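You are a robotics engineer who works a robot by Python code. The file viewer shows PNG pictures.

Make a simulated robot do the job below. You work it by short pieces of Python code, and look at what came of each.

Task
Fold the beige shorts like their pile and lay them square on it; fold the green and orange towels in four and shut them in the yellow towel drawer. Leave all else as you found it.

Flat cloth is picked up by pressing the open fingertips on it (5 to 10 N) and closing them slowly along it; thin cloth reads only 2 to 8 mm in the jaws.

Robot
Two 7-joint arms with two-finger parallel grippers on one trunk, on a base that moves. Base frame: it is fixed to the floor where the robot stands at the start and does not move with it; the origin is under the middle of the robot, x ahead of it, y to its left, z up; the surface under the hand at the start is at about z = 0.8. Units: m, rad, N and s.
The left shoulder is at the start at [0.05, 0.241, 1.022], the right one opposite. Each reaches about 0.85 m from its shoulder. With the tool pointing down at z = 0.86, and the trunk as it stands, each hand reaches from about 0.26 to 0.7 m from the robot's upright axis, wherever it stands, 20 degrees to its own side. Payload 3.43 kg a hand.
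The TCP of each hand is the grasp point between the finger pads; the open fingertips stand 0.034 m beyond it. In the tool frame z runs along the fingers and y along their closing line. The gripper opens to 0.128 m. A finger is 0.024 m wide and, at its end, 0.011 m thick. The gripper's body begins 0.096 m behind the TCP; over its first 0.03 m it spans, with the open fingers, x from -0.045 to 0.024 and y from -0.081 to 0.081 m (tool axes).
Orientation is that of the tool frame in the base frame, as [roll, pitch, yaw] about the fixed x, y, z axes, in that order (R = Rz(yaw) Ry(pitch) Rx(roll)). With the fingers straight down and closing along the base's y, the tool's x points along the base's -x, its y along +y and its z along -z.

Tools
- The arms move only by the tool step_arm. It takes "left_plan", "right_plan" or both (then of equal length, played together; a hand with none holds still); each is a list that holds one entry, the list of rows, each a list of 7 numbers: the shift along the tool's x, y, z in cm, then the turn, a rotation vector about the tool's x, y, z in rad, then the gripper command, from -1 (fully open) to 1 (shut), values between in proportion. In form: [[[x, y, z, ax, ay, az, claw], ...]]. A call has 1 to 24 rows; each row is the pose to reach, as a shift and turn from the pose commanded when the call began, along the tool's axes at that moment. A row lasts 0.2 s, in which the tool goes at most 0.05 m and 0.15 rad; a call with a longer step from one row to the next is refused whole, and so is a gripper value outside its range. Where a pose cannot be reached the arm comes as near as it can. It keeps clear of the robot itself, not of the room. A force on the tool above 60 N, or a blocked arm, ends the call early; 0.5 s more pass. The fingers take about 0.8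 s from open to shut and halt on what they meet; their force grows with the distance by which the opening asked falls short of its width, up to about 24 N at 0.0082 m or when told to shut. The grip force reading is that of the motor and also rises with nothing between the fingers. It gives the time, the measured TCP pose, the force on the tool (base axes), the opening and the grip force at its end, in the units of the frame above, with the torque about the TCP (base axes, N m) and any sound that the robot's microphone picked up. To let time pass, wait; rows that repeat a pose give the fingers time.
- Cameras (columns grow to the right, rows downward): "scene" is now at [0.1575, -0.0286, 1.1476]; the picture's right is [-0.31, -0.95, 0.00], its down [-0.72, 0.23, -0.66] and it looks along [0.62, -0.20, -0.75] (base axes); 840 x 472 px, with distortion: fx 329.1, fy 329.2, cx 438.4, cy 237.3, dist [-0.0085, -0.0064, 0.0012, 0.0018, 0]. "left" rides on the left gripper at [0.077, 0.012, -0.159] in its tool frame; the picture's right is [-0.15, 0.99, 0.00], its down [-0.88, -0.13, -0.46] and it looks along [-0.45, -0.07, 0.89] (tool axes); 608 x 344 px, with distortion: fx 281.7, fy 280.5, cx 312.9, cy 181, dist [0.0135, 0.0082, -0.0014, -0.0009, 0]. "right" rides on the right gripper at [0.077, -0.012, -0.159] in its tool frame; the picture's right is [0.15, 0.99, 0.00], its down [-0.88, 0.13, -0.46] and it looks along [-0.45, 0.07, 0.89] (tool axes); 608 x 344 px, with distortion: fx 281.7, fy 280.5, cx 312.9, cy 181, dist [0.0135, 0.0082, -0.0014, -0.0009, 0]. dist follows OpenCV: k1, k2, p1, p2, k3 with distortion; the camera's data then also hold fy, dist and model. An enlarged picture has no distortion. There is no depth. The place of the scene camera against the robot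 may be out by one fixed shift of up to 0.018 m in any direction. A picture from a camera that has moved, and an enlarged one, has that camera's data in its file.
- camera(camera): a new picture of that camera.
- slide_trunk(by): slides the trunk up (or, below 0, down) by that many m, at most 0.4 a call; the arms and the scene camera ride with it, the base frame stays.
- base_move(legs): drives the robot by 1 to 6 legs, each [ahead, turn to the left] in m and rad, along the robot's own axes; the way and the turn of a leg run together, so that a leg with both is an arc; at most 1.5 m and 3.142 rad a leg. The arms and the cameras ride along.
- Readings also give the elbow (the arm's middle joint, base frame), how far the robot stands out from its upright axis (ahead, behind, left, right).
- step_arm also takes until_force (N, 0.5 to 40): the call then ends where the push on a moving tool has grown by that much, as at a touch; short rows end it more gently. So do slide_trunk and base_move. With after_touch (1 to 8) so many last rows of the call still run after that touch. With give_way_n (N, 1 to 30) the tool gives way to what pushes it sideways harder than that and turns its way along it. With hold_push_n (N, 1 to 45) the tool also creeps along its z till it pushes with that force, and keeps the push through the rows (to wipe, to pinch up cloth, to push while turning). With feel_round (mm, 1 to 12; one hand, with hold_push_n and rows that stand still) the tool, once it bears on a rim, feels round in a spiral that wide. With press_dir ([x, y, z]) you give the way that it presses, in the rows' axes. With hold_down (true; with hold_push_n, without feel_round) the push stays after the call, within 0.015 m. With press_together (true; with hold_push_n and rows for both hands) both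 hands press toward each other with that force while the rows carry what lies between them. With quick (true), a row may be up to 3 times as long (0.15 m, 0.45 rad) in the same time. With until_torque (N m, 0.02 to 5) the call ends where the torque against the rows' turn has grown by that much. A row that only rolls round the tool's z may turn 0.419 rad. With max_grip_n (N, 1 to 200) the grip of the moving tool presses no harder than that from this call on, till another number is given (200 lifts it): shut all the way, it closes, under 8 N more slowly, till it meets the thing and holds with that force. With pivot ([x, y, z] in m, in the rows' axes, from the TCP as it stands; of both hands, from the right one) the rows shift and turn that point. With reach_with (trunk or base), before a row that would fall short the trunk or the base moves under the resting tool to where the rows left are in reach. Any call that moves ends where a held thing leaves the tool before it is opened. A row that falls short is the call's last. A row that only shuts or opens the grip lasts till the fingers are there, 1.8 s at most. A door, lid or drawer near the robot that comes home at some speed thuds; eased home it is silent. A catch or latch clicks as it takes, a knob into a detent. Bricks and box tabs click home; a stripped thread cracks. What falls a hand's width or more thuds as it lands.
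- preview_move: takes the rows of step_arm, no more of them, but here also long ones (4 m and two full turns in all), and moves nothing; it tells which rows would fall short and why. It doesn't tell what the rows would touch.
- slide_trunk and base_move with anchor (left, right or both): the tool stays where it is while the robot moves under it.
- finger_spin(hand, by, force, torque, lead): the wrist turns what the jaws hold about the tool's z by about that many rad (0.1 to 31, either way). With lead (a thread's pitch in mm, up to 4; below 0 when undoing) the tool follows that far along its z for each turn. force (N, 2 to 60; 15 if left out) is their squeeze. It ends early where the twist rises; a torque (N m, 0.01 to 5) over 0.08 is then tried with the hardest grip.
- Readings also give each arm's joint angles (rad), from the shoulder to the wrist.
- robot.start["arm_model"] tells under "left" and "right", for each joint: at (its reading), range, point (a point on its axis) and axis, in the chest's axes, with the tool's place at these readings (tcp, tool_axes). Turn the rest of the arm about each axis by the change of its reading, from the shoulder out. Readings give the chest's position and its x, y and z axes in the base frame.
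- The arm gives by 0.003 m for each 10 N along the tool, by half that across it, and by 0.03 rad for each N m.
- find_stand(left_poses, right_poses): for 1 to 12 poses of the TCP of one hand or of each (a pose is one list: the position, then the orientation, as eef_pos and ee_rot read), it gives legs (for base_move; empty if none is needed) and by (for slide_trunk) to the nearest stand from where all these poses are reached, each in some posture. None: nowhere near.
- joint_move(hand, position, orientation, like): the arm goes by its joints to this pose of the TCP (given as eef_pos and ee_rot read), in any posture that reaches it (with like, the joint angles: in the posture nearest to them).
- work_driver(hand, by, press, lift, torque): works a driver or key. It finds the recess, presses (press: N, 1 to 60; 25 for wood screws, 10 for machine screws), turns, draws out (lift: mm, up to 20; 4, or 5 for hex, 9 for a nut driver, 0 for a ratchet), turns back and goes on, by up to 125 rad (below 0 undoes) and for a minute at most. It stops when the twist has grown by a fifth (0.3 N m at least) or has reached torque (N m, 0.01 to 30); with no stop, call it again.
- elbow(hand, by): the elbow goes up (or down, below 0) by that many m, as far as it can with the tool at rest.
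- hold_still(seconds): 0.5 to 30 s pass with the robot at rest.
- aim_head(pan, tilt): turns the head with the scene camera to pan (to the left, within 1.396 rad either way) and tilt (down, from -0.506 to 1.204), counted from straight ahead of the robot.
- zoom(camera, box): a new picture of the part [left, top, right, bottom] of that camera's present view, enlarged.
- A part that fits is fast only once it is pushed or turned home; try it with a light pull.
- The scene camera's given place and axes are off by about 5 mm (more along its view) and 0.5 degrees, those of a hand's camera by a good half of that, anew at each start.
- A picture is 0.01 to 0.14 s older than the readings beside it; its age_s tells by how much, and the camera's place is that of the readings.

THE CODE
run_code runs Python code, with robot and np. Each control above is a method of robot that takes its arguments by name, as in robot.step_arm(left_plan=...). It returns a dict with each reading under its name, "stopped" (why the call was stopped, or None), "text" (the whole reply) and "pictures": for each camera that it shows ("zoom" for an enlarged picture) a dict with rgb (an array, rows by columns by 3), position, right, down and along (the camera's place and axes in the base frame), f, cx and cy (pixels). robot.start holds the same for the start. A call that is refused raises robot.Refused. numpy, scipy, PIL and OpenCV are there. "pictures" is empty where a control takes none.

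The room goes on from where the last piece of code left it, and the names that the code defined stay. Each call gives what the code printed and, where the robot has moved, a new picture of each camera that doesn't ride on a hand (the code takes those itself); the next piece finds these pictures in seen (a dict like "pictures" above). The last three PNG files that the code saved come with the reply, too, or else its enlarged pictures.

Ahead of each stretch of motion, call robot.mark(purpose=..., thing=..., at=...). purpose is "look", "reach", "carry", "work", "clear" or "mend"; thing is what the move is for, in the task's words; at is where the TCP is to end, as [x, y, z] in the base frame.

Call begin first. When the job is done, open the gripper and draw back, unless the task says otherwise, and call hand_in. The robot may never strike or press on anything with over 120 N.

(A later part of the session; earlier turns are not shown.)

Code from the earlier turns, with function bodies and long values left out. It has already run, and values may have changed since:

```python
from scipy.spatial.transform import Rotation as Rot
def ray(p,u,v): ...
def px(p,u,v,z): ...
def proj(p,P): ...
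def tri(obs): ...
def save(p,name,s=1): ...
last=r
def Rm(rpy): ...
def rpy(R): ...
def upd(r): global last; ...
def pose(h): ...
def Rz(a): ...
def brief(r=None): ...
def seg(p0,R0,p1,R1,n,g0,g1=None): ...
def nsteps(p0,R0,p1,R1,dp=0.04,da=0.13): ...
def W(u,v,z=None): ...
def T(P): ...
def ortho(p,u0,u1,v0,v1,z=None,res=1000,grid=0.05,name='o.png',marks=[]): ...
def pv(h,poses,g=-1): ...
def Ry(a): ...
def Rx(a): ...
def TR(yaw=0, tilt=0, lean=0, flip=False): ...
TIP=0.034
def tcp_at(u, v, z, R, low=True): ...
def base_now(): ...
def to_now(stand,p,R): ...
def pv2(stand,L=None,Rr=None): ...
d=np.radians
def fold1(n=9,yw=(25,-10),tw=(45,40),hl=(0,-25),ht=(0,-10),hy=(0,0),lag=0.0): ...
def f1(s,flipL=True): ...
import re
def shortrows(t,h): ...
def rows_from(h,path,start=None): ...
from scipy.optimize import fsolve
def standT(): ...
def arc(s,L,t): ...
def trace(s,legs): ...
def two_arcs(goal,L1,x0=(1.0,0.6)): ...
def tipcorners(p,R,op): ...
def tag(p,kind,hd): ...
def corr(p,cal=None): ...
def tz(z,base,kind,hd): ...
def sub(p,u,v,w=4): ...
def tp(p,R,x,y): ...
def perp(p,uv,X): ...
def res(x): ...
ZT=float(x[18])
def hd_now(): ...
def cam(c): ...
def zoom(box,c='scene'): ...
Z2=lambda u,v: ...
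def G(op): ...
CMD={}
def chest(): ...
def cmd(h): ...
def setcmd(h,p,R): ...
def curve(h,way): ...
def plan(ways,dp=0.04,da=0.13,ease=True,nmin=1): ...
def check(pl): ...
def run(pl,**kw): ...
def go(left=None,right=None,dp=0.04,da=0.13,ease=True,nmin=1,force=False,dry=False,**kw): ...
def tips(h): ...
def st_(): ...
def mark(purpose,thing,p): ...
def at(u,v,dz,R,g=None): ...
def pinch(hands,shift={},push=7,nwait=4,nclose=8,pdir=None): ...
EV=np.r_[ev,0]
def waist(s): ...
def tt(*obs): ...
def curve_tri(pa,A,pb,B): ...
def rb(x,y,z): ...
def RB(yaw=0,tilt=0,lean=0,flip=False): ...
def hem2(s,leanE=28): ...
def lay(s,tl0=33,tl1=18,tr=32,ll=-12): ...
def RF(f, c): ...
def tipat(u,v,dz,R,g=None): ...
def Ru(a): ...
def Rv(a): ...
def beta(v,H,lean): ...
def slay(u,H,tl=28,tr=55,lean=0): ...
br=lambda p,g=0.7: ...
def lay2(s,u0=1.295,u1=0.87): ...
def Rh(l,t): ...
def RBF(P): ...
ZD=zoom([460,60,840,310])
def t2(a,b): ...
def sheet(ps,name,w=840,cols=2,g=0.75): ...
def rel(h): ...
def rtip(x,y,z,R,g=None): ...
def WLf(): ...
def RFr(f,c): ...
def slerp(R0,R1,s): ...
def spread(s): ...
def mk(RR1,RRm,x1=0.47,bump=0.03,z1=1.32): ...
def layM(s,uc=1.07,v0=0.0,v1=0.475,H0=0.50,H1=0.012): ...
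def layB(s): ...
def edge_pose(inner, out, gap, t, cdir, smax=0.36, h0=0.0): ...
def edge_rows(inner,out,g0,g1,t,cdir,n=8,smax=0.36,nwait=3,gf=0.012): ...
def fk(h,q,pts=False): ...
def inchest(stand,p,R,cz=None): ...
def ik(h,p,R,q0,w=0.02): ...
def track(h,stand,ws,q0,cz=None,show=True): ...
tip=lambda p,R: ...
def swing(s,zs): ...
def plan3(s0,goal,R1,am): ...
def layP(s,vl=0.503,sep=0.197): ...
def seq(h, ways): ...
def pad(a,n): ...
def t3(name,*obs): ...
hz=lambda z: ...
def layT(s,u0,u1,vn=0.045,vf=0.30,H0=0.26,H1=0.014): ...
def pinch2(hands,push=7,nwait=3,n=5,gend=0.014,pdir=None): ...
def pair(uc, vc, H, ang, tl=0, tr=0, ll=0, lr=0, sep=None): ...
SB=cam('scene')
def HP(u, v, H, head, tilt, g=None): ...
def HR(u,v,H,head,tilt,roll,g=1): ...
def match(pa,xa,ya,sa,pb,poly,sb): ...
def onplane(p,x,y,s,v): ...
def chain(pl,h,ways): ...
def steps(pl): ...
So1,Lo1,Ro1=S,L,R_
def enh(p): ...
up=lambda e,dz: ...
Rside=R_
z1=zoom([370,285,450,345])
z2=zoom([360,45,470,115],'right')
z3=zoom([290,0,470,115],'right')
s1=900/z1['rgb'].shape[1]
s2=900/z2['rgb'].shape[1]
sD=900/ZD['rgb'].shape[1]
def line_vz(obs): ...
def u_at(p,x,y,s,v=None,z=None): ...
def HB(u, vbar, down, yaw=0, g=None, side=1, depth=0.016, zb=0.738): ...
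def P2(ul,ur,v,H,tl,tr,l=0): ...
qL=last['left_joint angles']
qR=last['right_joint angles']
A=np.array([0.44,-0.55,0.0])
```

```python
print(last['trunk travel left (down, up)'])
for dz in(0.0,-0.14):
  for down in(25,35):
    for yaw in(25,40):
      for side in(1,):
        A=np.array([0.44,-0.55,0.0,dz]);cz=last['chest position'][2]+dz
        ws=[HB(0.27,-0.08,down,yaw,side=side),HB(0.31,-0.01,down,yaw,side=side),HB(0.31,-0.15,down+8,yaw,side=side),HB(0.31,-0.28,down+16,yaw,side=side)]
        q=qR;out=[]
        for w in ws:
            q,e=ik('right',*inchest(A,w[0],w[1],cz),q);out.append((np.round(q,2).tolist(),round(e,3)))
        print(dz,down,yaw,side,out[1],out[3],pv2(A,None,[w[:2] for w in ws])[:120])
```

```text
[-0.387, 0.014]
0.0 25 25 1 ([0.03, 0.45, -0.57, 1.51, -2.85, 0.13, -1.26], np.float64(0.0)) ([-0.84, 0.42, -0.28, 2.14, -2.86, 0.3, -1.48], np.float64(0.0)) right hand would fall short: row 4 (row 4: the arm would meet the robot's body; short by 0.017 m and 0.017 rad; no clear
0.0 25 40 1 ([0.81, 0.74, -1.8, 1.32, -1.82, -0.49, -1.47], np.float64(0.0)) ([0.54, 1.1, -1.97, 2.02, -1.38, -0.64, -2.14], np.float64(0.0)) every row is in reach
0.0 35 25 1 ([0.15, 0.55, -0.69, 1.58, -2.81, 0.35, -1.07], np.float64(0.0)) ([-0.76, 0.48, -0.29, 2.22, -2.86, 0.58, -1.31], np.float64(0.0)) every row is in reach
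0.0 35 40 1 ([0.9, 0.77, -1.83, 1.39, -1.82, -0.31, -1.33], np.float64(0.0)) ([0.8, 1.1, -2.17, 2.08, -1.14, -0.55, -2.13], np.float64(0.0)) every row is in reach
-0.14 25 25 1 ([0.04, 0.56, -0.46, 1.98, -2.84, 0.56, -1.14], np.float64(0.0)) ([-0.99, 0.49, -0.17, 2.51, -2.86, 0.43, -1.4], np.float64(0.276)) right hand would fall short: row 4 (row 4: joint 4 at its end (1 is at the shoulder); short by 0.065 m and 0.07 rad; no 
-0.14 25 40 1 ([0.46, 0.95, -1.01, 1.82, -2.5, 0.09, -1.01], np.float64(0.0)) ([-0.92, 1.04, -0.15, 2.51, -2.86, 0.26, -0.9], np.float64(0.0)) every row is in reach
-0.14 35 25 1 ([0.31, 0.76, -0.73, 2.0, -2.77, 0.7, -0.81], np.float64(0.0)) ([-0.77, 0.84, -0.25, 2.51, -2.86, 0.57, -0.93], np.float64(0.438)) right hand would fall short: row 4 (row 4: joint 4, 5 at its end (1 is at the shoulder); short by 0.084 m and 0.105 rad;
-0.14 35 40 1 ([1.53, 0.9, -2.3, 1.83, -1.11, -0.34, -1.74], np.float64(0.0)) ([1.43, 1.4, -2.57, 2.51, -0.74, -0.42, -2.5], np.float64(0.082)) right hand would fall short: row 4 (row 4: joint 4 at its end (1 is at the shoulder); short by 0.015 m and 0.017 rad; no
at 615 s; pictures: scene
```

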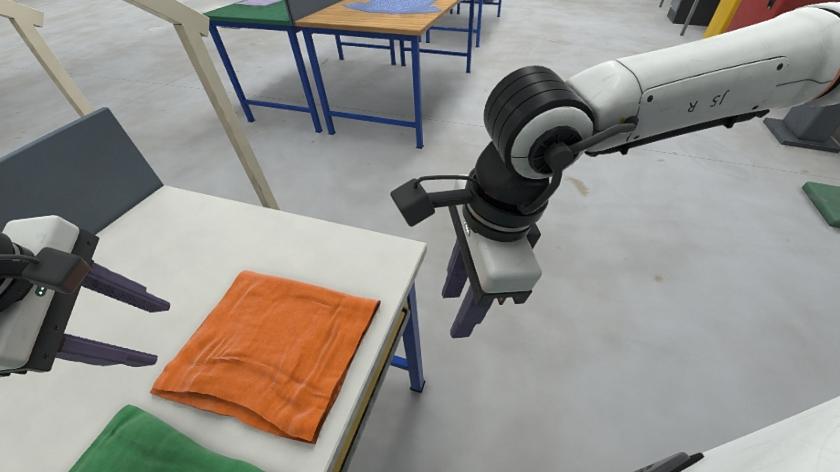

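```python
B=np.array([0.44,-0.41,0.0])
for u in(0.20,0.23):
  for down in(30,38):
    for yaw in(40,50):
        ws=[HB(u-0.04,-0.07,down,yaw,zb=0.77),HB(u,-0.01,down,yaw),HB(u,-0.10,down,yaw),HB(u,-0.19,down,yaw),HB(u,-0.28,down,yaw)]
        q=qR;out=[]
        for w in ws:
            q,e=ik('right',*inchest(B,w[0],w[1]),q);out.append((np.round(q,2).tolist(),float(round(e,3))))
        print(u,down,yaw,out[1],out[4],pv2(B,None,[w[:2] for w in ws])[:140])
b,hd=base_now()
for z in(0.8,0.7,0.6,0.5,0.4):
    print(z,[np.round(Rz(-hd)@(px(Rside,x/1.3816,y/1.3816,z)-b),3)[:2].tolist() for x,y in[(92,85),(150,130),(190,130),(228,160)]])
```

```text
0.2 30 40 ([0.88, 1.11, -2.15, 1.62, -1.88, -0.73, -1.45], 0.0) ([0.36, 1.17, -2.32, 1.75, -1.9, -1.25, -1.92], 0.0) right hand would fall short: row 1 (row 1: joint 4 at its end (1 is at the shoulder); short by 0.178 m and 0.855 rad; another posture of the
0.2 30 50 ([0.91, 1.05, -2.19, 1.43, -2.19, -0.86, -1.11], 0.0) ([0.41, 1.18, -2.3, 1.65, -2.12, -1.2, -1.7], 0.0) right hand would fall short: row 1, 2, 3, 4 (row 1: joint 3, 5 at its end (1 is at the shoulder); short by 0.094 m and 0.489 rad; another po
0.2 38 40 ([0.97, 1.14, -2.18, 1.68, -1.91, -0.57, -1.31], 0.0) ([0.46, 1.25, -2.36, 1.85, -1.88, -1.09, -1.85], 0.0) every row is in reach
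0.2 38 50 ([1.0, 1.07, -2.24, 1.48, -2.25, -0.75, -0.93], 0.0) ([0.5, 1.25, -2.35, 1.74, -2.13, -1.07, -1.59], 0.0) every row is in reach
0.23 30 40 ([0.85, 1.07, -2.1, 1.67, -1.78, -0.69, -1.57], 0.0) ([0.33, 1.13, -2.28, 1.8, -1.85, -1.22, -2.0], 0.0) right hand would fall short: row 1 (row 1: joint 4 at its end (1 is at the shoulder); short by 0.168 m and 0.855 rad; another posture of the
0.23 30 50 ([0.88, 1.03, -2.14, 1.49, -2.14, -0.79, -1.18], 0.0) ([0.38, 1.15, -2.25, 1.71, -2.08, -1.15, -1.78], 0.0) every row is in reach
0.23 38 40 ([0.93, 1.11, -2.13, 1.72, -1.77, -0.53, -1.46], 0.0) ([0.42, 1.2, -2.32, 1.9, -1.81, -1.07, -1.95], 0.0) every row is in reach
0.23 38 50 ([0.97, 1.05, -2.19, 1.54, -2.19, -0.68, -1.01], 0.0) ([0.46, 1.21, -2.29, 1.79, -2.07, -1.02, -1.68], 0.0) every row is in reach
0.8 [[0.104, -0.064], [0.135, -0.1], [0.166, -0.103], [0.189, -0.13]]
0.7 [[0.038, -0.049], [0.078, -0.096], [0.118, -0.1], [0.148, -0.135]]
0.6 [[-0.027, -0.035], [0.021, -0.092], [0.069, -0.097], [0.106, -0.139]]
0.5 [[-0.092, -0.021], [-0.035, -0.088], [0.021, -0.093], [0.064, -0.143]]
0.4 [[-0.157, -0.007], [-0.092, -0.084], [-0.027, -0.09], [0.023, -0.147]]
at 615 s; pictures: scene
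```

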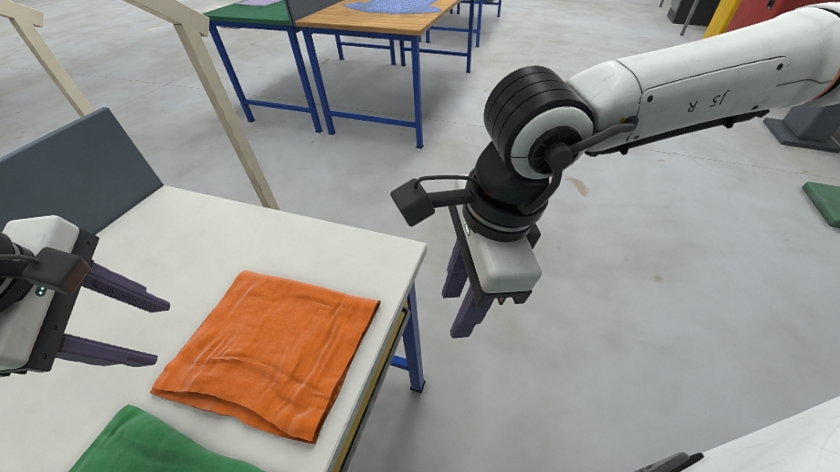

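```python
s0=standT();goal=np.array([0.44,-0.403,0.0])
def f(x):
    s=arc(s0,-0.02,x[0]);s=arc(s,x[1],-d(16));s=arc(s,0.0,goal[2]-s[2]);return (s-goal)[:2]
x=fsolve(f,(d(100),-0.22));legs=[[-0.02,float(x[0])],[float(x[1]),float(-d(16))],[0.0,float(goal[2]-s0[2]-x[0]+d(16))]]
print(legs,np.degrees(s0[2]+x[0]))
mark('reach','yellow towel drawer',HB(0.22,-0.01,38,42)[0])
r=upd(robot.base_move(legs=legs));print(r['stopped']);st_()
print([l for l in r['text'].split('\n') if not re.match(r'(t:|left_|right_|trunk travel|robot x|stands out|chest|head pan|left joints|right joints)',l)])
upd(robot.aim_head(pan=-0.05,tilt=1.12))
S=cam('scene');L=cam('left');R_=cam('right');sheet([S,L,R_],'s.png')
ortho(S,0.0,0.85,-0.1,0.45,z=ZT+0.008,res=1400,name='o.png');
```

```text
[[-0.02, 1.8425945069159309], [-0.22513599849733718, -0.2792526803190927], [0.0, -0.7147019941756247]] 56.949407875846845
None
t 623.4 stand [ 0.4396 -0.4033  0.0014] chest z 1.2138
  left tip [0.6439 0.08   0.9603] F [-0.6, -1.5, 0.8] open 0.0553 ff 0.0 q [1.492, 0.927, -1.452, 1.988, -1.759, 1.435, -0.794]
  right tip [ 0.2729 -0.0527  0.9569] F [-0.4, 1.0, 1.9] open 0.0455 ff 0.0 q [1.913, 0.948, -1.902, 2.327, -1.525, 1.227, 0.023]
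[]
at 625 s; pictures: scene, s.png, o.png
```

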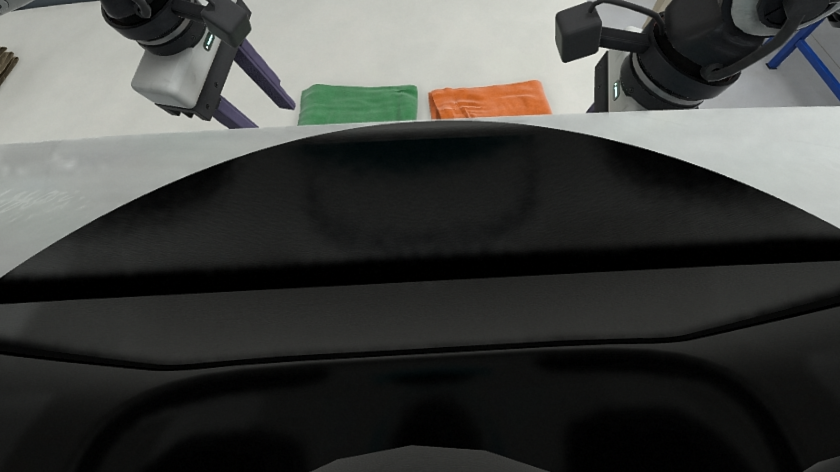

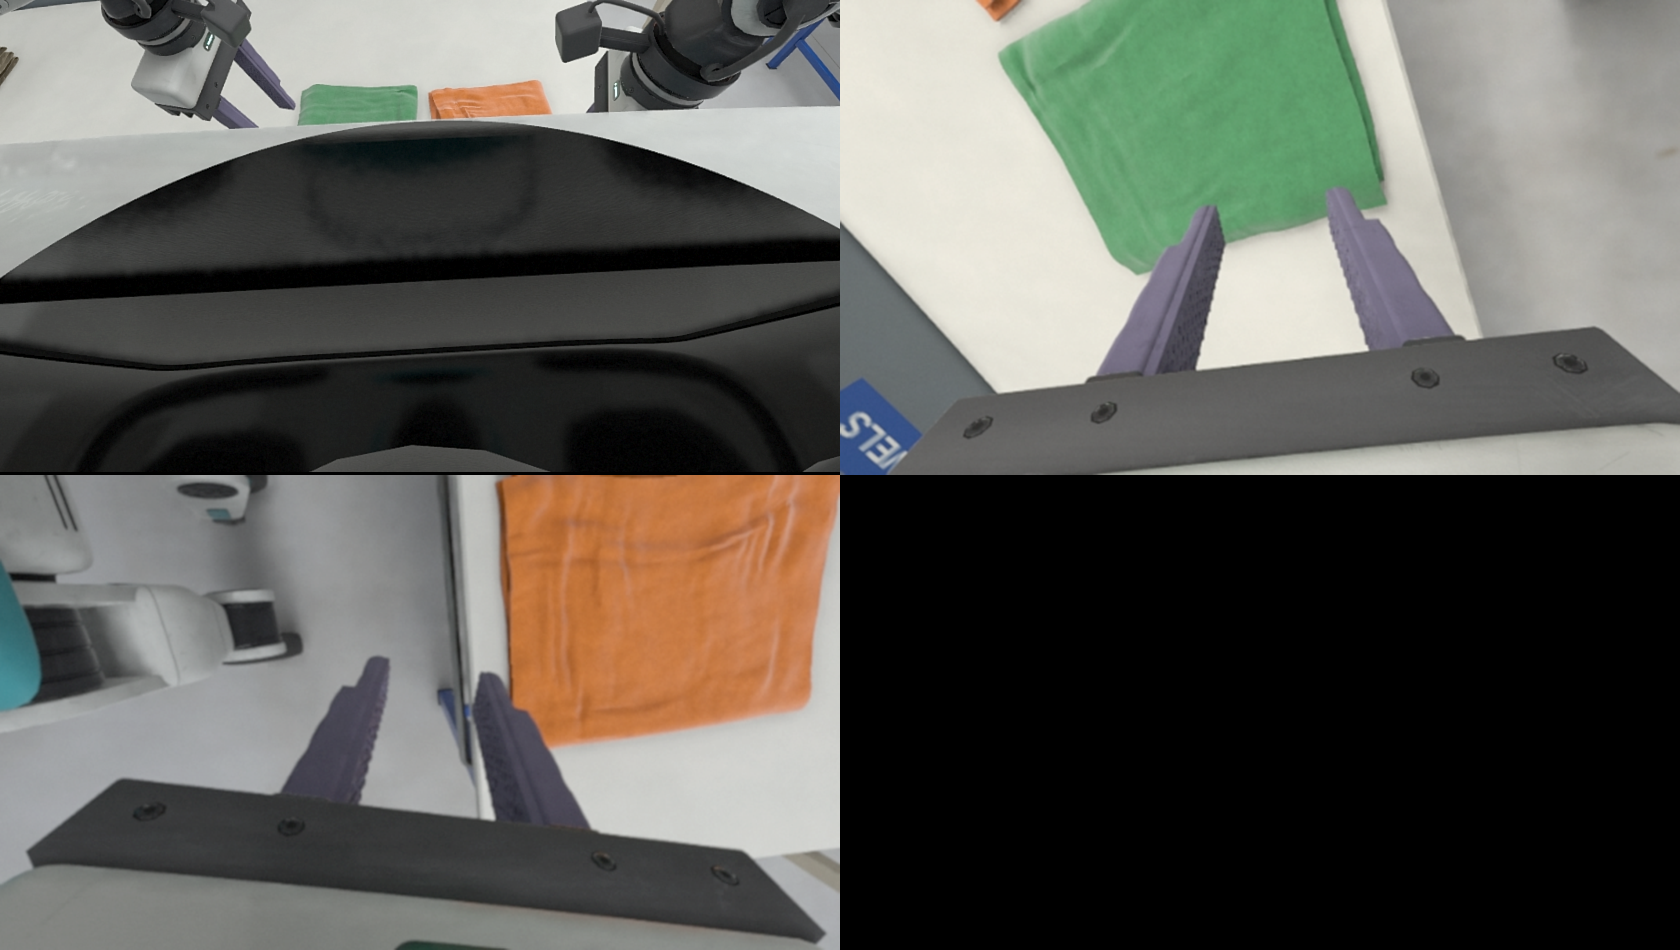

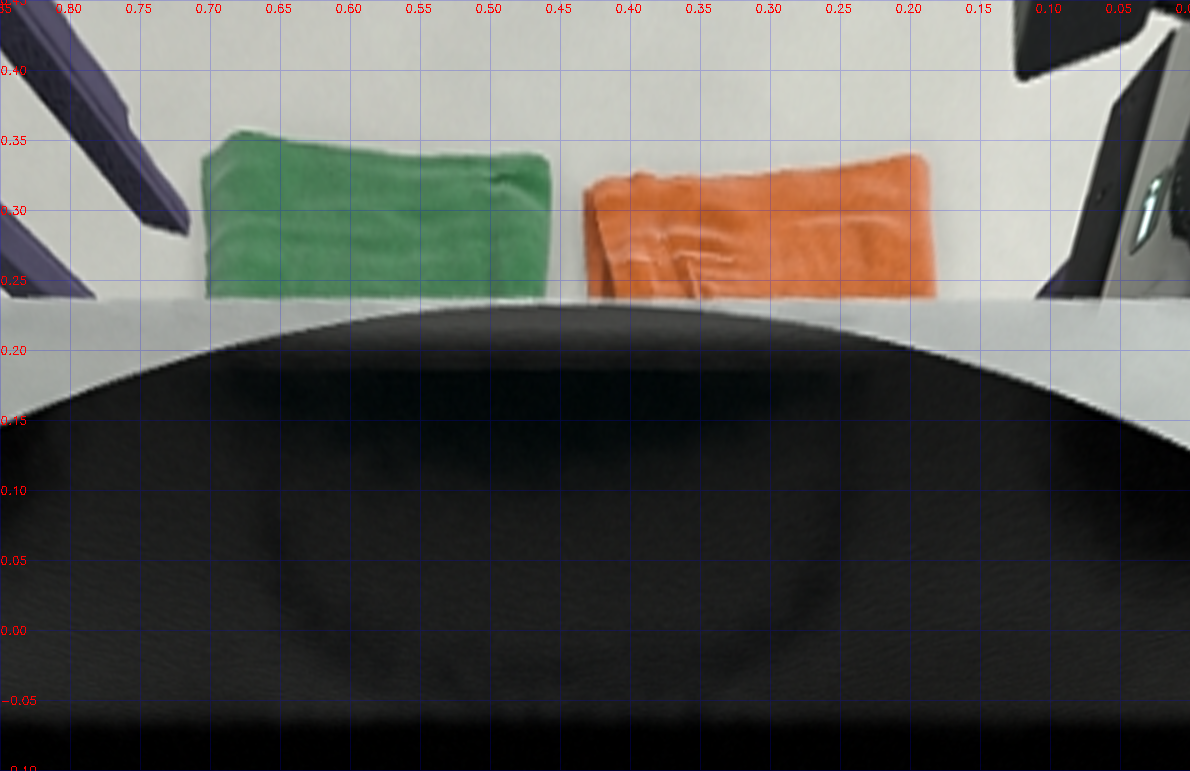

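```python
mark('look','yellow towel drawer',pose('right')[0])
upd(robot.aim_head(pan=0.0,tilt=0.86))
S=cam('scene');SD=S;RD0=cam('right');LD0=cam('left')
z1=zoom([340,330,660,430]);z2=zoom([290,130,380,260],'right')
sheet([z1,z2],'s.png',w=900,g=0.7);s1=900/z1['rgb'].shape[1];s2=900/z2['rgb'].shape[1]
ortho(S,0.0,0.85,-0.1,0.45,z=ZT+0.008,res=1400,name='o.png');
```

```text
at 626 s; pictures: scene, s.png, o.png
```

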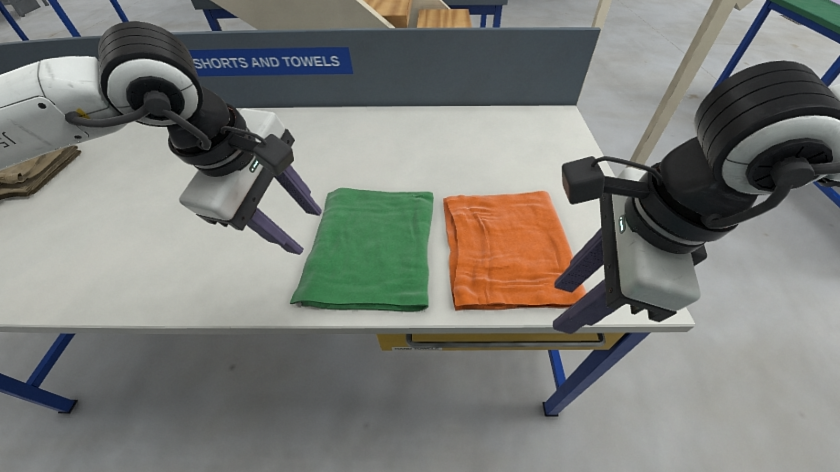

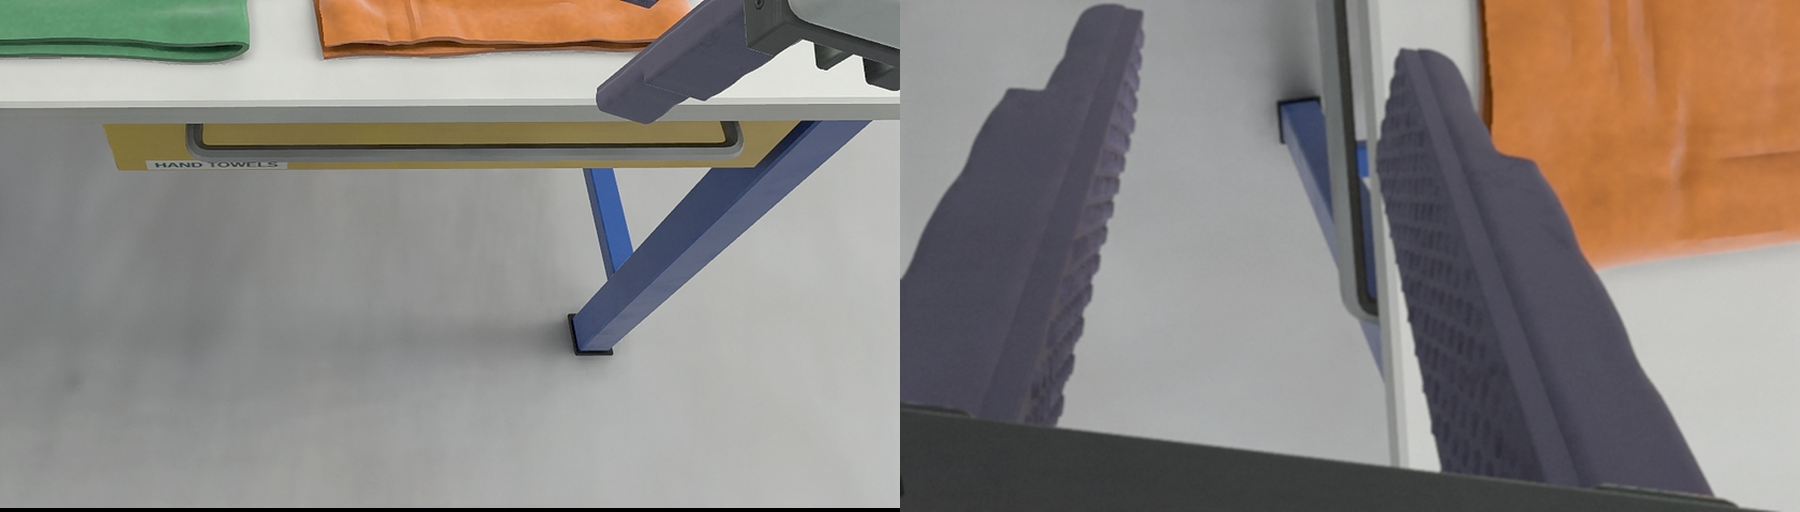

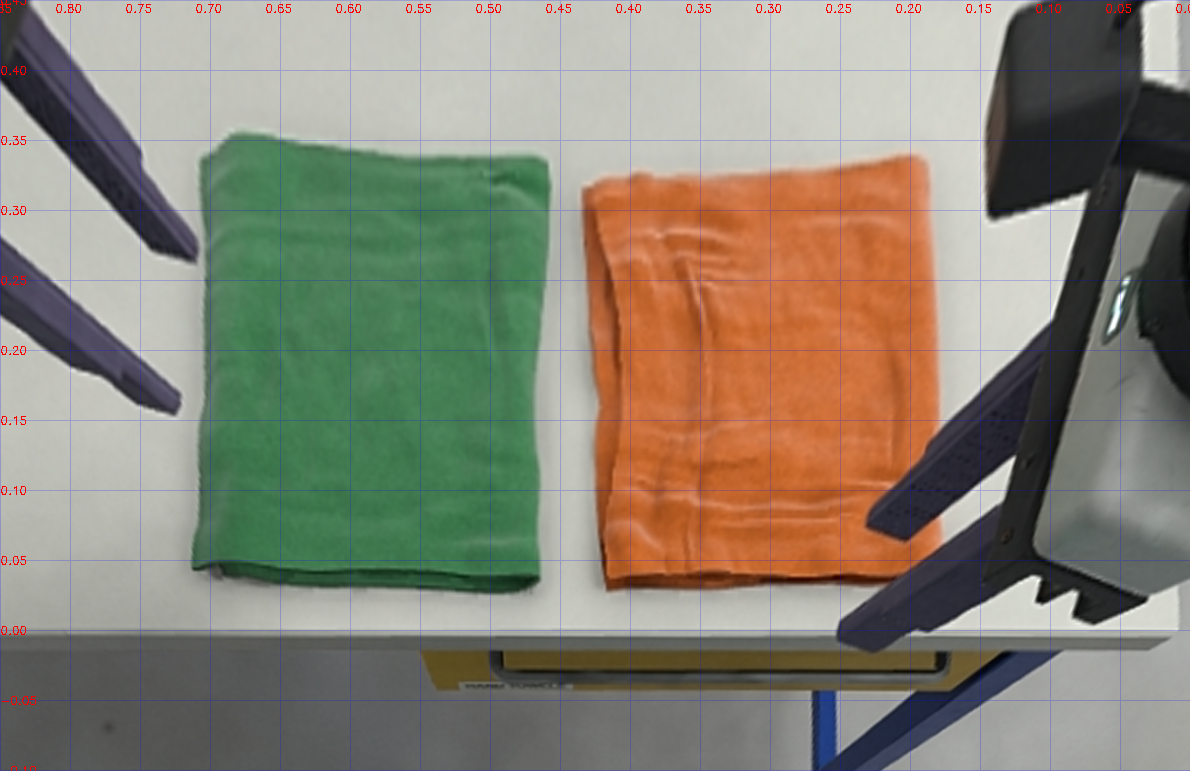

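```python
zTop=z2;sTop=s2
print(line_vz([(z2,444,100,s2),(z1,450,153,s1)]),line_vz([(z2,444,100,s2),(ZD,600,101,sD)]))
print('table edge',u_at(z2,474,100,s2,z=0.795),u_at(z2,484,100,s2,z=0.799))
hb=HB(0.225,-0.012,38,42,G(0.032))
pre=(hb[0]-hb[1][:,2]*0.06,hb[1],G(0.034))
pR,RR=cmd('right')
mid=(W(0.20,-0.11,0.90),slerp(RR,hb[1],0.5),G(0.04))
print(np.round(T(pR),3),np.round(T(pre[0]),3))
go(right=[mid,pre],dp=0.03,dry=True)
go(right=[mid,pre,hb,HB(0.225,-0.15,38,42,1),HB(0.225,-0.285,38,42,1)],dry=True)
```

```text
(array([-0.0044,  0.7348]), array([0., 0.])) (array([-0.0046,  0.7361]), array([ 0., -0.]))
table edge [ 0.238 -0.002  0.795] [0.238 0.    0.799]
[ 0.277 -0.053  0.993] [ 0.173 -0.058  0.774]
11 rows: right hand would fall short: row 3, 4, 5, 6, 7, 8, 9, 10, 11 (row 3: joint 4 at its end (1 is at the shoulder); short by 0.027 m and 0.105 rad; another posture of the arm reaches the last pose; with reach_with the robot looks for a place from which the rows are in reach)
21 rows: right hand would fall short: row 3, 4, 5, 6, 7, 8, 9, 10, 18, 19, 20, 21 (row 3: joint 4 at its end (1 is at the shoulder); short by 0.021 m and 0.07 rad; another posture of the arm reaches the last pose; with reach_with the robot looks for a place from which the rows are in reach)
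at 626 s; pictures: scene
```

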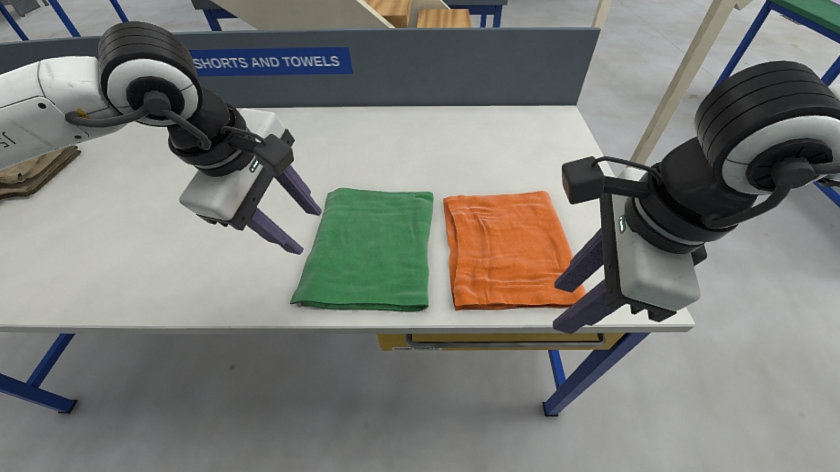

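```python
for x,y in[(400,47),(400,55),(400,91)]: print(u_at(ZD,x,y,sD,v=-0.002))
print([u_at(z1,450,y,s1,v=-0.004) for y in(98,104,122,144,161)])
save(br(ZD),'a.png',2)
for down,yaw,u in[(22,45,0.235),(25,40,0.235),(22,35,0.235),(20,50,0.24),(25,30,0.22)]:
    hb=HB(u,-0.0046,down,yaw,G(0.03),zb=0.736)
    pre=(hb[0]-hb[1][:,2]*0.05,hb[1],G(0.03))
    for mz,mv,fr in[(0.85,-0.085,0.25),(0.84,-0.07,0.35)]:
        m1=(W(0.23,mv,mz),slerp(RR,hb[1],fr),G(0.04));m2=(W(0.20,-0.07,0.785),slerp(RR,hb[1],0.7),G(0.035))
        ws=[m1,m2,pre,hb,HB(u,-0.15,down,yaw,1,zb=0.736),HB(u,-0.275,down,yaw,1,zb=0.736)]
        print(down,yaw,u,mz,end=' ');go(right=ws,dry=True)
```

```text
[ 0.541 -0.002  0.796]
[ 0.539 -0.002  0.791]
[ 0.527 -0.002  0.769]
[array([ 0.343, -0.004,  0.816]), array([ 0.341, -0.004,  0.808]), array([ 0.338, -0.004,  0.782]), array([ 0.333, -0.004,  0.749]), array([ 0.329, -0.004,  0.72 ])]
22 45 0.235 0.85 25 rows: right hand would fall short: row 13, 14, 15, 16, 17, 18, 19, 20, 21, 22, 23, 24 (row 13: joint 7 at its end (1 is at the shoulder); short by 0.003 m and 0.035 rad; another posture of the arm reaches the last pose; with reach_with the robot looks for a place from which the rows are in reach)
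22 45 0.235 0.84 24 rows: every row is in reach
25 40 0.235 0.85 24 rows: every row is in reach
25 40 0.235 0.84 23 rows: right hand would fall short: row 15, 16, 17, 18, 19, 20, 21, 22, 23 (row 15: joint 7 at its end (1 is at the shoulder); short by 0.007 m and 0.0 rad; another posture of the arm reaches the last pose; with reach_with the robot looks for a place from which the rows are in reach)
22 35 0.235 0.85 24 rows: every row is in reach
22 35 0.235 0.84 23 rows: every row is in reach
20 50 0.24 0.85 25 rows: every row is in reach
20 50 0.24 0.84 24 rows: every row is in reach
25 30 0.22 0.85 23 rows: every row is in reach
25 30 0.22 0.84 23 rows: every row is in reach
at 626 s; pictures: scene, a.png
```

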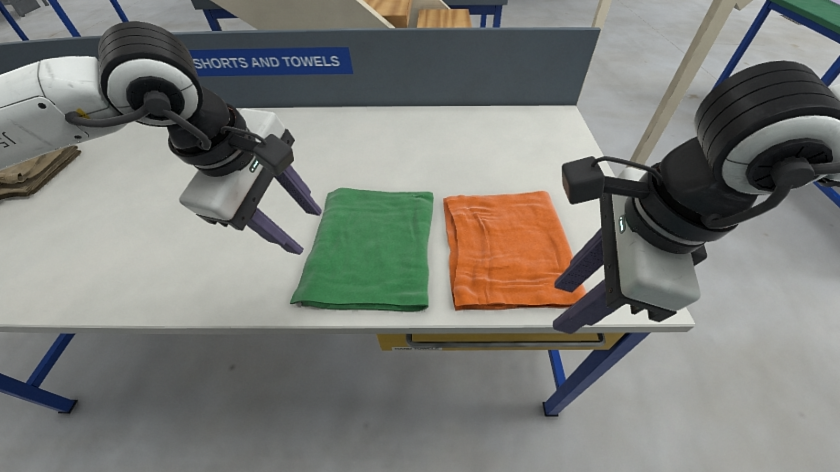

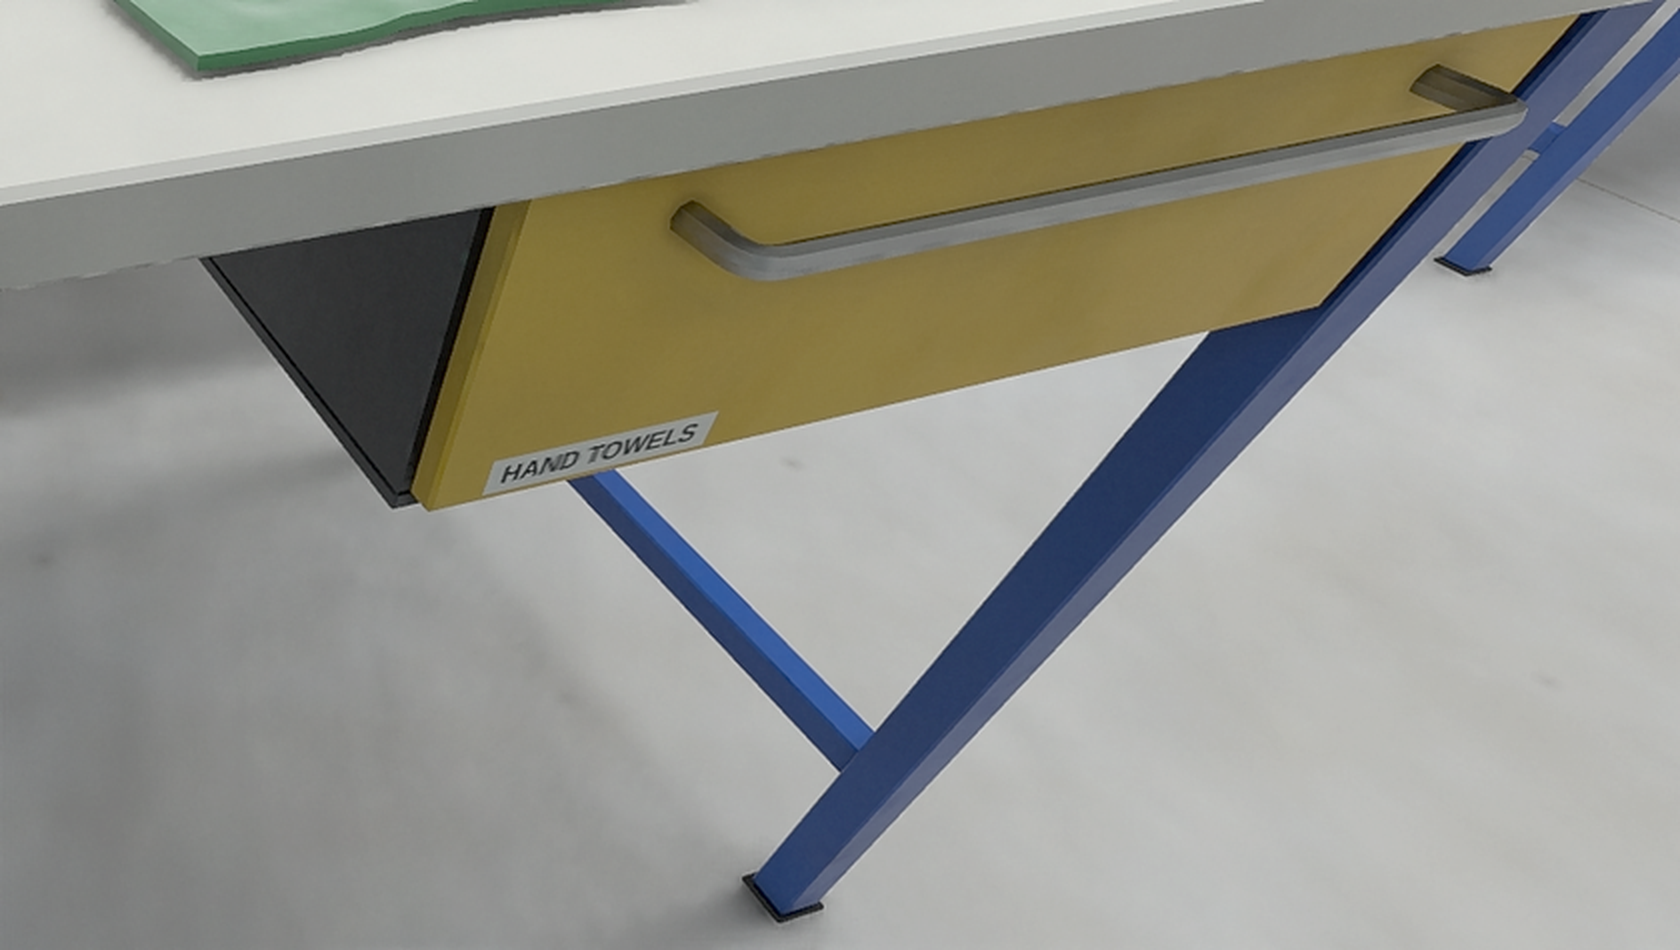

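```python
down,yaw,uH=22,35,0.22
hb=HB(uH,-0.0046,down,yaw,G(0.03),zb=0.736);pre=(hb[0]-hb[1][:,2]*0.05,hb[1],G(0.03))
m1=(W(0.23,-0.085,0.85),slerp(RR,hb[1],0.25),G(0.04));m2=(W(0.195,-0.078,0.785),slerp(RR,hb[1],0.7),G(0.035))
go(right=[m1,m2,pre,hb,HB(uH,-0.15,down,yaw,1,zb=0.736),HB(uH,-0.275,down,yaw,1,zb=0.736)],dry=True)
P=plan({'right':[m1,m2,pre]},0.03,0.12)['right']
for p,R,g in P:
    pts=[T(p+R@np.array([x,y,z])) for x in(-0.012,0.012) for y in(-0.033,0.033) for z in(0.034,)]+[T(p+R@np.array([x,y,-0.096])) for x in(-0.045,0.024) for y in(-0.081,0.081)]
    print([round(float(max([q[1] for q in pts if q[2]<0.82] or [-9])),3)],end='')
mark('reach','yellow towel drawer',hb[0])
go(right=[m1,m2,pre],dp=0.03,da=0.12);st_()
R_=cam('right');zr=zoom([200,60,420,230],'right');S=cam('scene');zs=zoom([500,300,700,420]);sheet([R_,zr,S,zs],'s.png',w=900,g=0.75)
```

```text
24 rows: every row is in reach
[-9.0][-9.0][-9.0][-9.0][-9.0][-0.104][-0.04][-0.037][-0.033][-0.031][-0.028][-0.024][-0.02][-0.016][-0.012]t 632.1 stand [ 0.4396 -0.4034  0.0014] chest z 1.2135
  left tip [0.6436 0.08   0.9604] F [-1.1, -0.5, -1.5] open 0.0553 ff 0.1 q [1.492, 0.927, -1.452, 1.988, -1.758, 1.435, -0.794]
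  right tip [ 0.1936 -0.0249  0.7426] F [-1.5, 5.4, -0.3] open 0.0304 ff 0.1 q [-0.396, 1.042, -0.646, 1.709, -2.527, -0.49, -1.337]
at 632 s; pictures: scene, s.png
```

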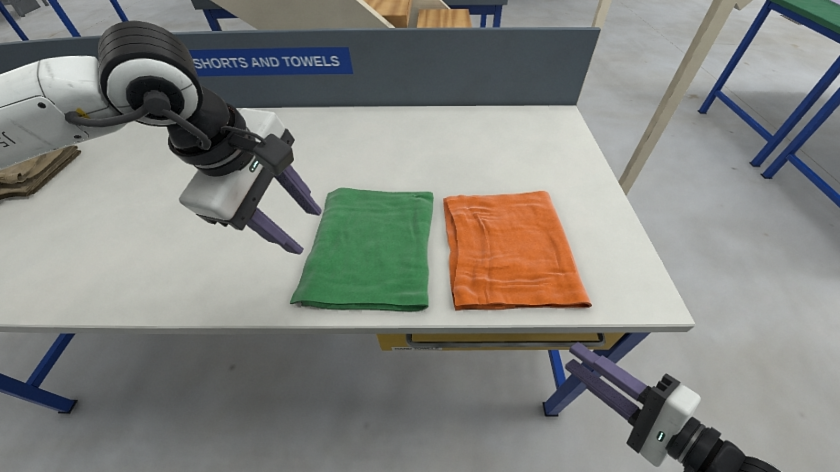

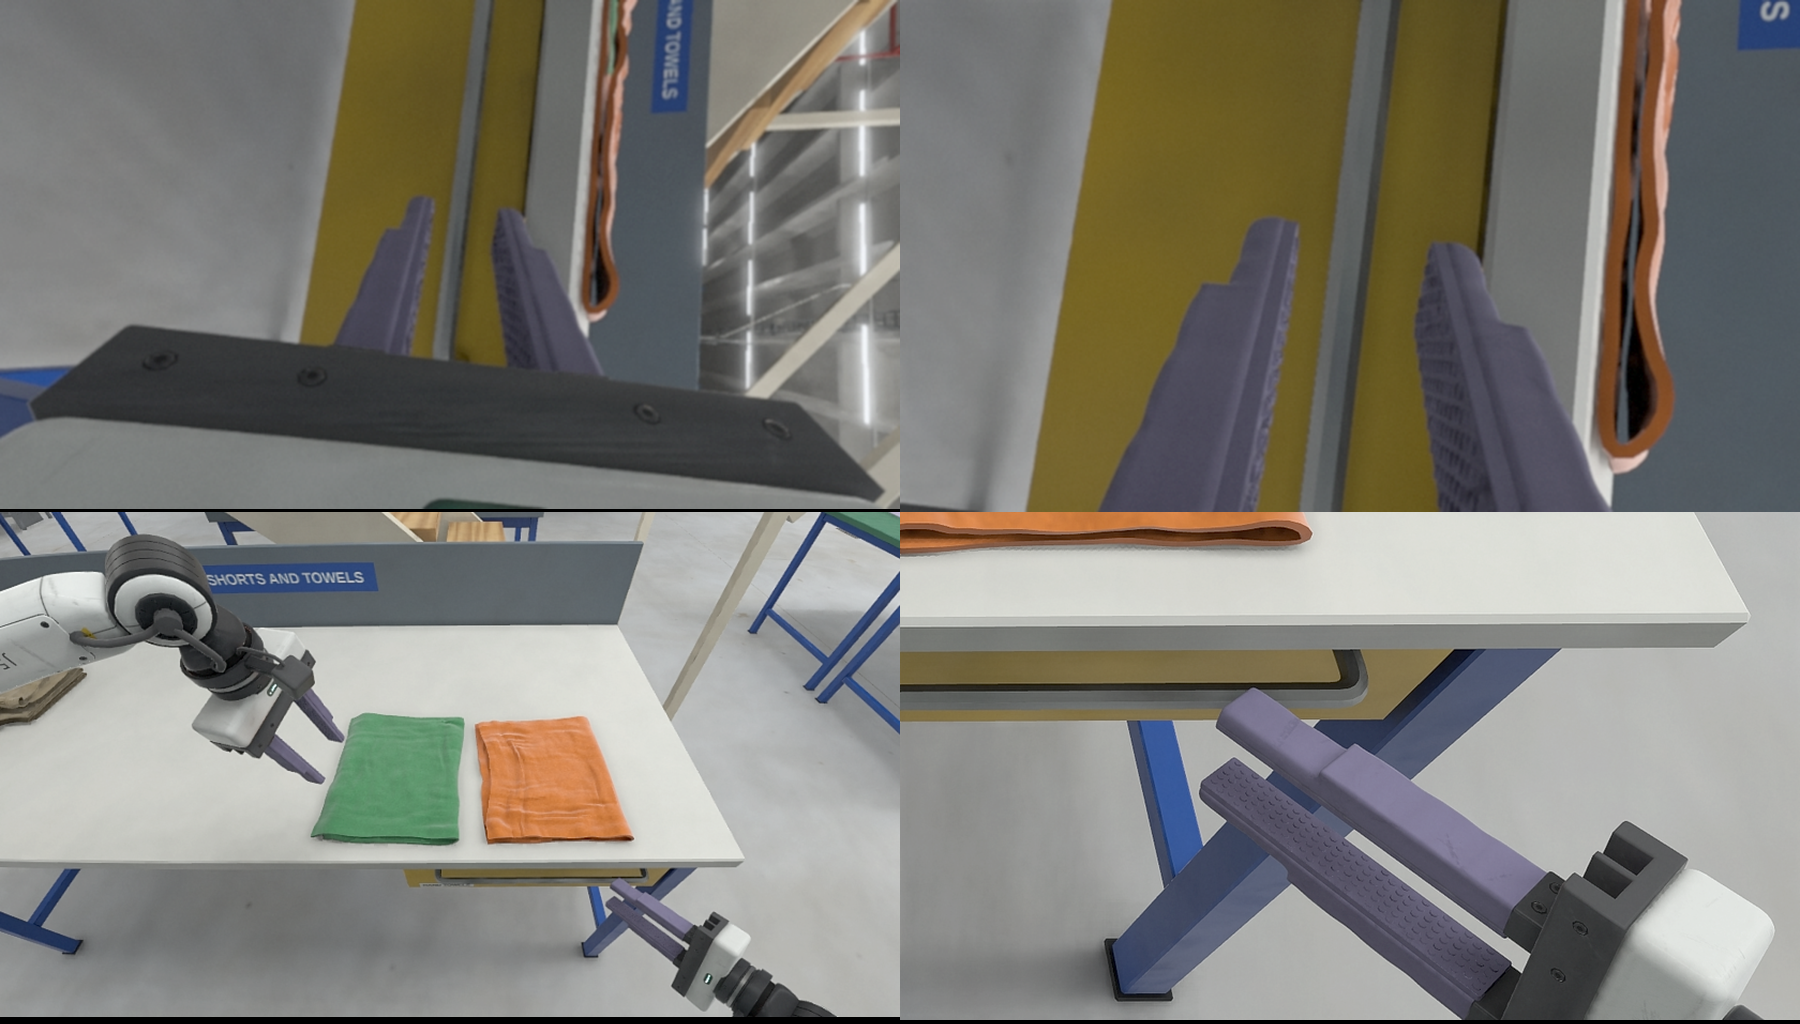

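```python
sr=900/zr['rgb'].shape[1]
print(line_vz([(zTop,444,100,sTop),(zr,452,230,sr)]),line_vz([(zTop,444,100,sTop),(zr,423,480,sr)]))
print('underside',u_at(zr,587,200,sr,v=-0.002),'bar top/bot',u_at(zr,471,230,sr,v=-0.0046),u_at(zr,433,230,sr,v=-0.0046))
print('front bottom',line_vz([(zr,175,230,sr),(ZD,500,209,sD)]))
print(np.round(T(tip(*pose('right'))),4))
```

```text
(array([-0.0042,  0.733 ]), array([-0., -0.])) (array([-0.0042,  0.7331]), array([-0., -0.]))
underside [ 0.233 -0.002  0.769] bar top/bot [ 0.223 -0.005  0.739] [ 0.223 -0.005  0.728]
front bottom (array([0.041 , 0.6071]), array([-0., -0.]))
[ 0.2034 -0.0313  0.7453]
at 632 s; pictures: none, as the robot has not moved
```

```python
VB,ZB=-0.0042,0.7335
HD=lambda D,g=1.0:HB(uH,VB-D,down,yaw,g,depth=0.021,zb=ZB)
mark('reach','yellow towel drawer',HD(0)[0])
go(right=[HD(0,G(0.029))],dp=0.015,nmin=4);st_()
p,R=cmd('right');run({'right':[(p,R,1.0)]*2});st_()
mark('work','yellow towel drawer',HD(0.265)[0])
r=go(right=[HD(0.035)],dp=0.01,ease=False,until_force=38);st_();print([l for l in r['text'].split('\n') if 'sound' in l or 'heard' in l])
R_=cam('right');S=cam('scene');zs=zoom([340,290,700,472]);sheet([R_,zs],'s.png',w=900,g=0.75)
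```

```text
t 633.4 stand [ 0.4396 -0.4034  0.0014] chest z 1.2137
  left tip [0.6436 0.08   0.9603] F [-1.1, -0.5, -1.5] open 0.0553 ff 0.1 q [1.492, 0.927, -1.452, 1.988, -1.759, 1.433, -0.794]
  right tip [0.2263 0.0181 0.7237] F [-0.2, 3.7, -0.4] open 0.0304 ff 0.0 q [-0.178, 0.93, -0.782, 1.614, -2.522, -0.407, -1.342]
t 634.3 stand [ 0.4396 -0.4034  0.0014] chest z 1.2137
  left tip [0.6437 0.08   0.9602] F [-1.1, -0.5, -1.5] open 0.0553 ff 0.0 q [1.492, 0.927, -1.452, 1.988, -1.759, 1.433, -0.794]
  right tip [0.2262 0.0182 0.7241] F [-0.1, 3.0, 1.2] open 0.0119 ff 24.2 q [-0.178, 0.932, -0.782, 1.616, -2.522, -0.403, -1.344]
t 636.1 stand [ 0.4396 -0.4033  0.0014] chest z 1.2137
  left tip [0.6442 0.0811 0.9594] F [-1.2, -0.5, -1.4] open 0.0553 ff 0.1 q [1.492, 0.927, -1.452, 1.988, -1.758, 1.433, -0.794]
  right tip [ 0.2251 -0.0079  0.7252] F [19.2, 6.9, -1.1] open 0.0119 ff 24.1 q [-0.284, 0.941, -0.733, 1.656, -2.496, -0.442, -1.421]
[]
at 636 s; pictures: scene, s.png
```

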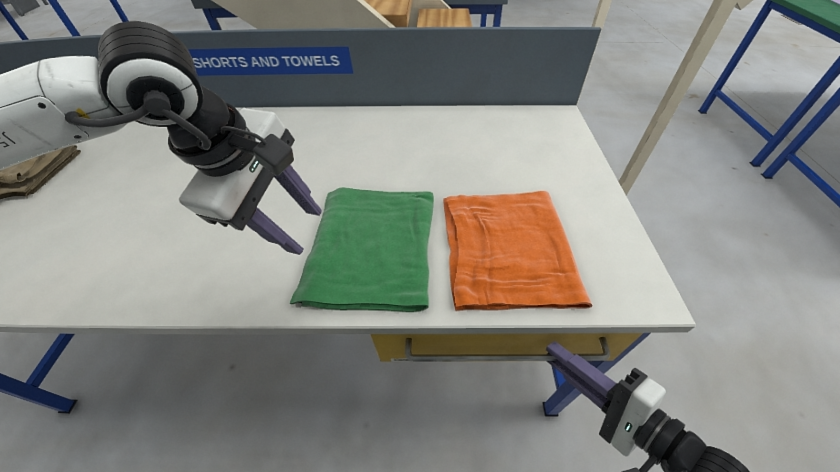

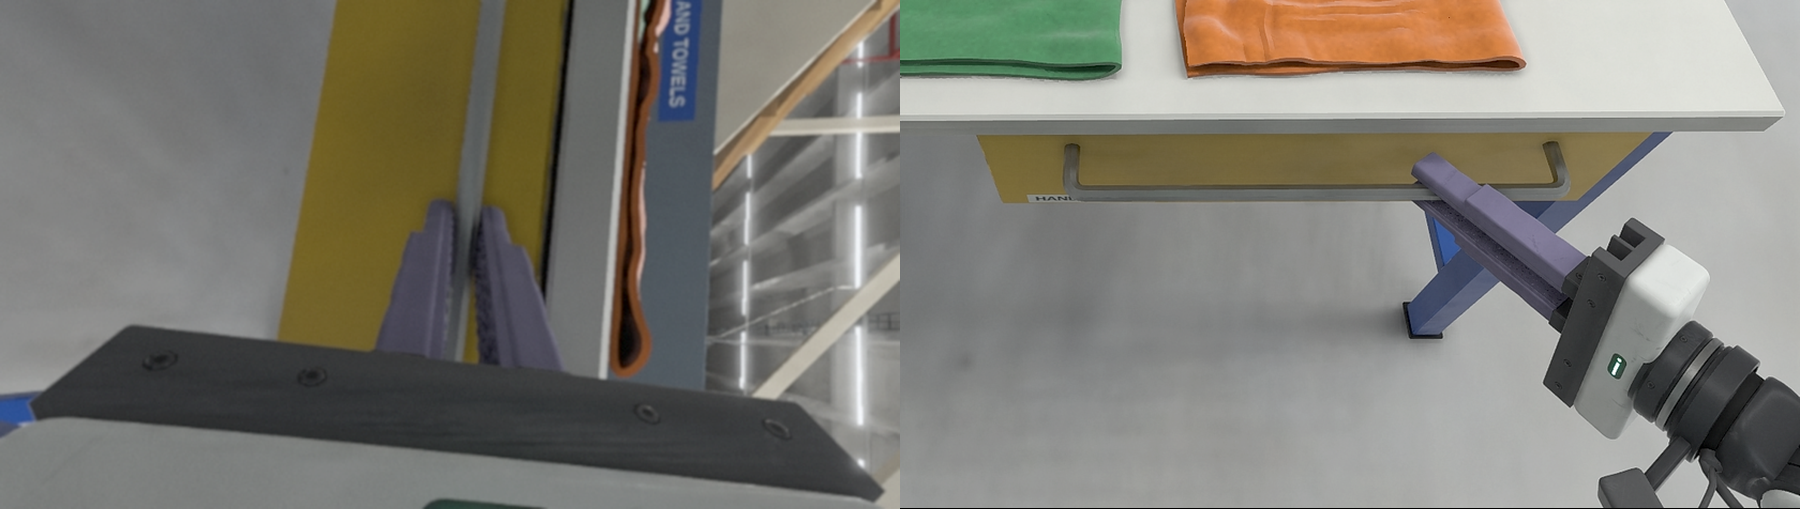

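```python
TOL=[0.02,0.12]
def cmd(h):
    p,R=pose(h)
    if h in CMD:
        c,Q=chest();pc,Rc=c+Q@CMD[h][0],Q@CMD[h][1]
        if np.linalg.norm(pc-p)<TOL[0] and Rot.from_matrix(Rc.T@R).magnitude()<TOL[1]: return pc,Rc
    return p,R
print(np.round(T(cmd('right')[0]),4),np.round(T(HD(0.035)[0]),4))
r=go(right=[HD(0.20)],dp=0.02);st_()
S=cam('scene');R_=cam('right');L=cam('left');sheet([S,R_,L],'s.png',w=900,g=0.75)
```

```text
[ 0.2125 -0.0491  0.7375] [ 0.2125 -0.0491  0.7375]
t 638.3 stand [ 0.4396 -0.4034  0.0014] chest z 1.2137
  left tip [0.6443 0.0808 0.9595] F [-1.3, -0.6, -1.6] open 0.0553 ff 0.0 q [1.492, 0.927, -1.452, 1.988, -1.759, 1.433, -0.794]
  right tip [ 0.2227 -0.1708  0.7272] F [15.8, 2.7, 1.5] open 0.0119 ff 23.8 q [-0.749, 0.974, -0.668, 1.74, -2.456, -0.744, -1.691]
at 638 s; pictures: scene, s.png
```

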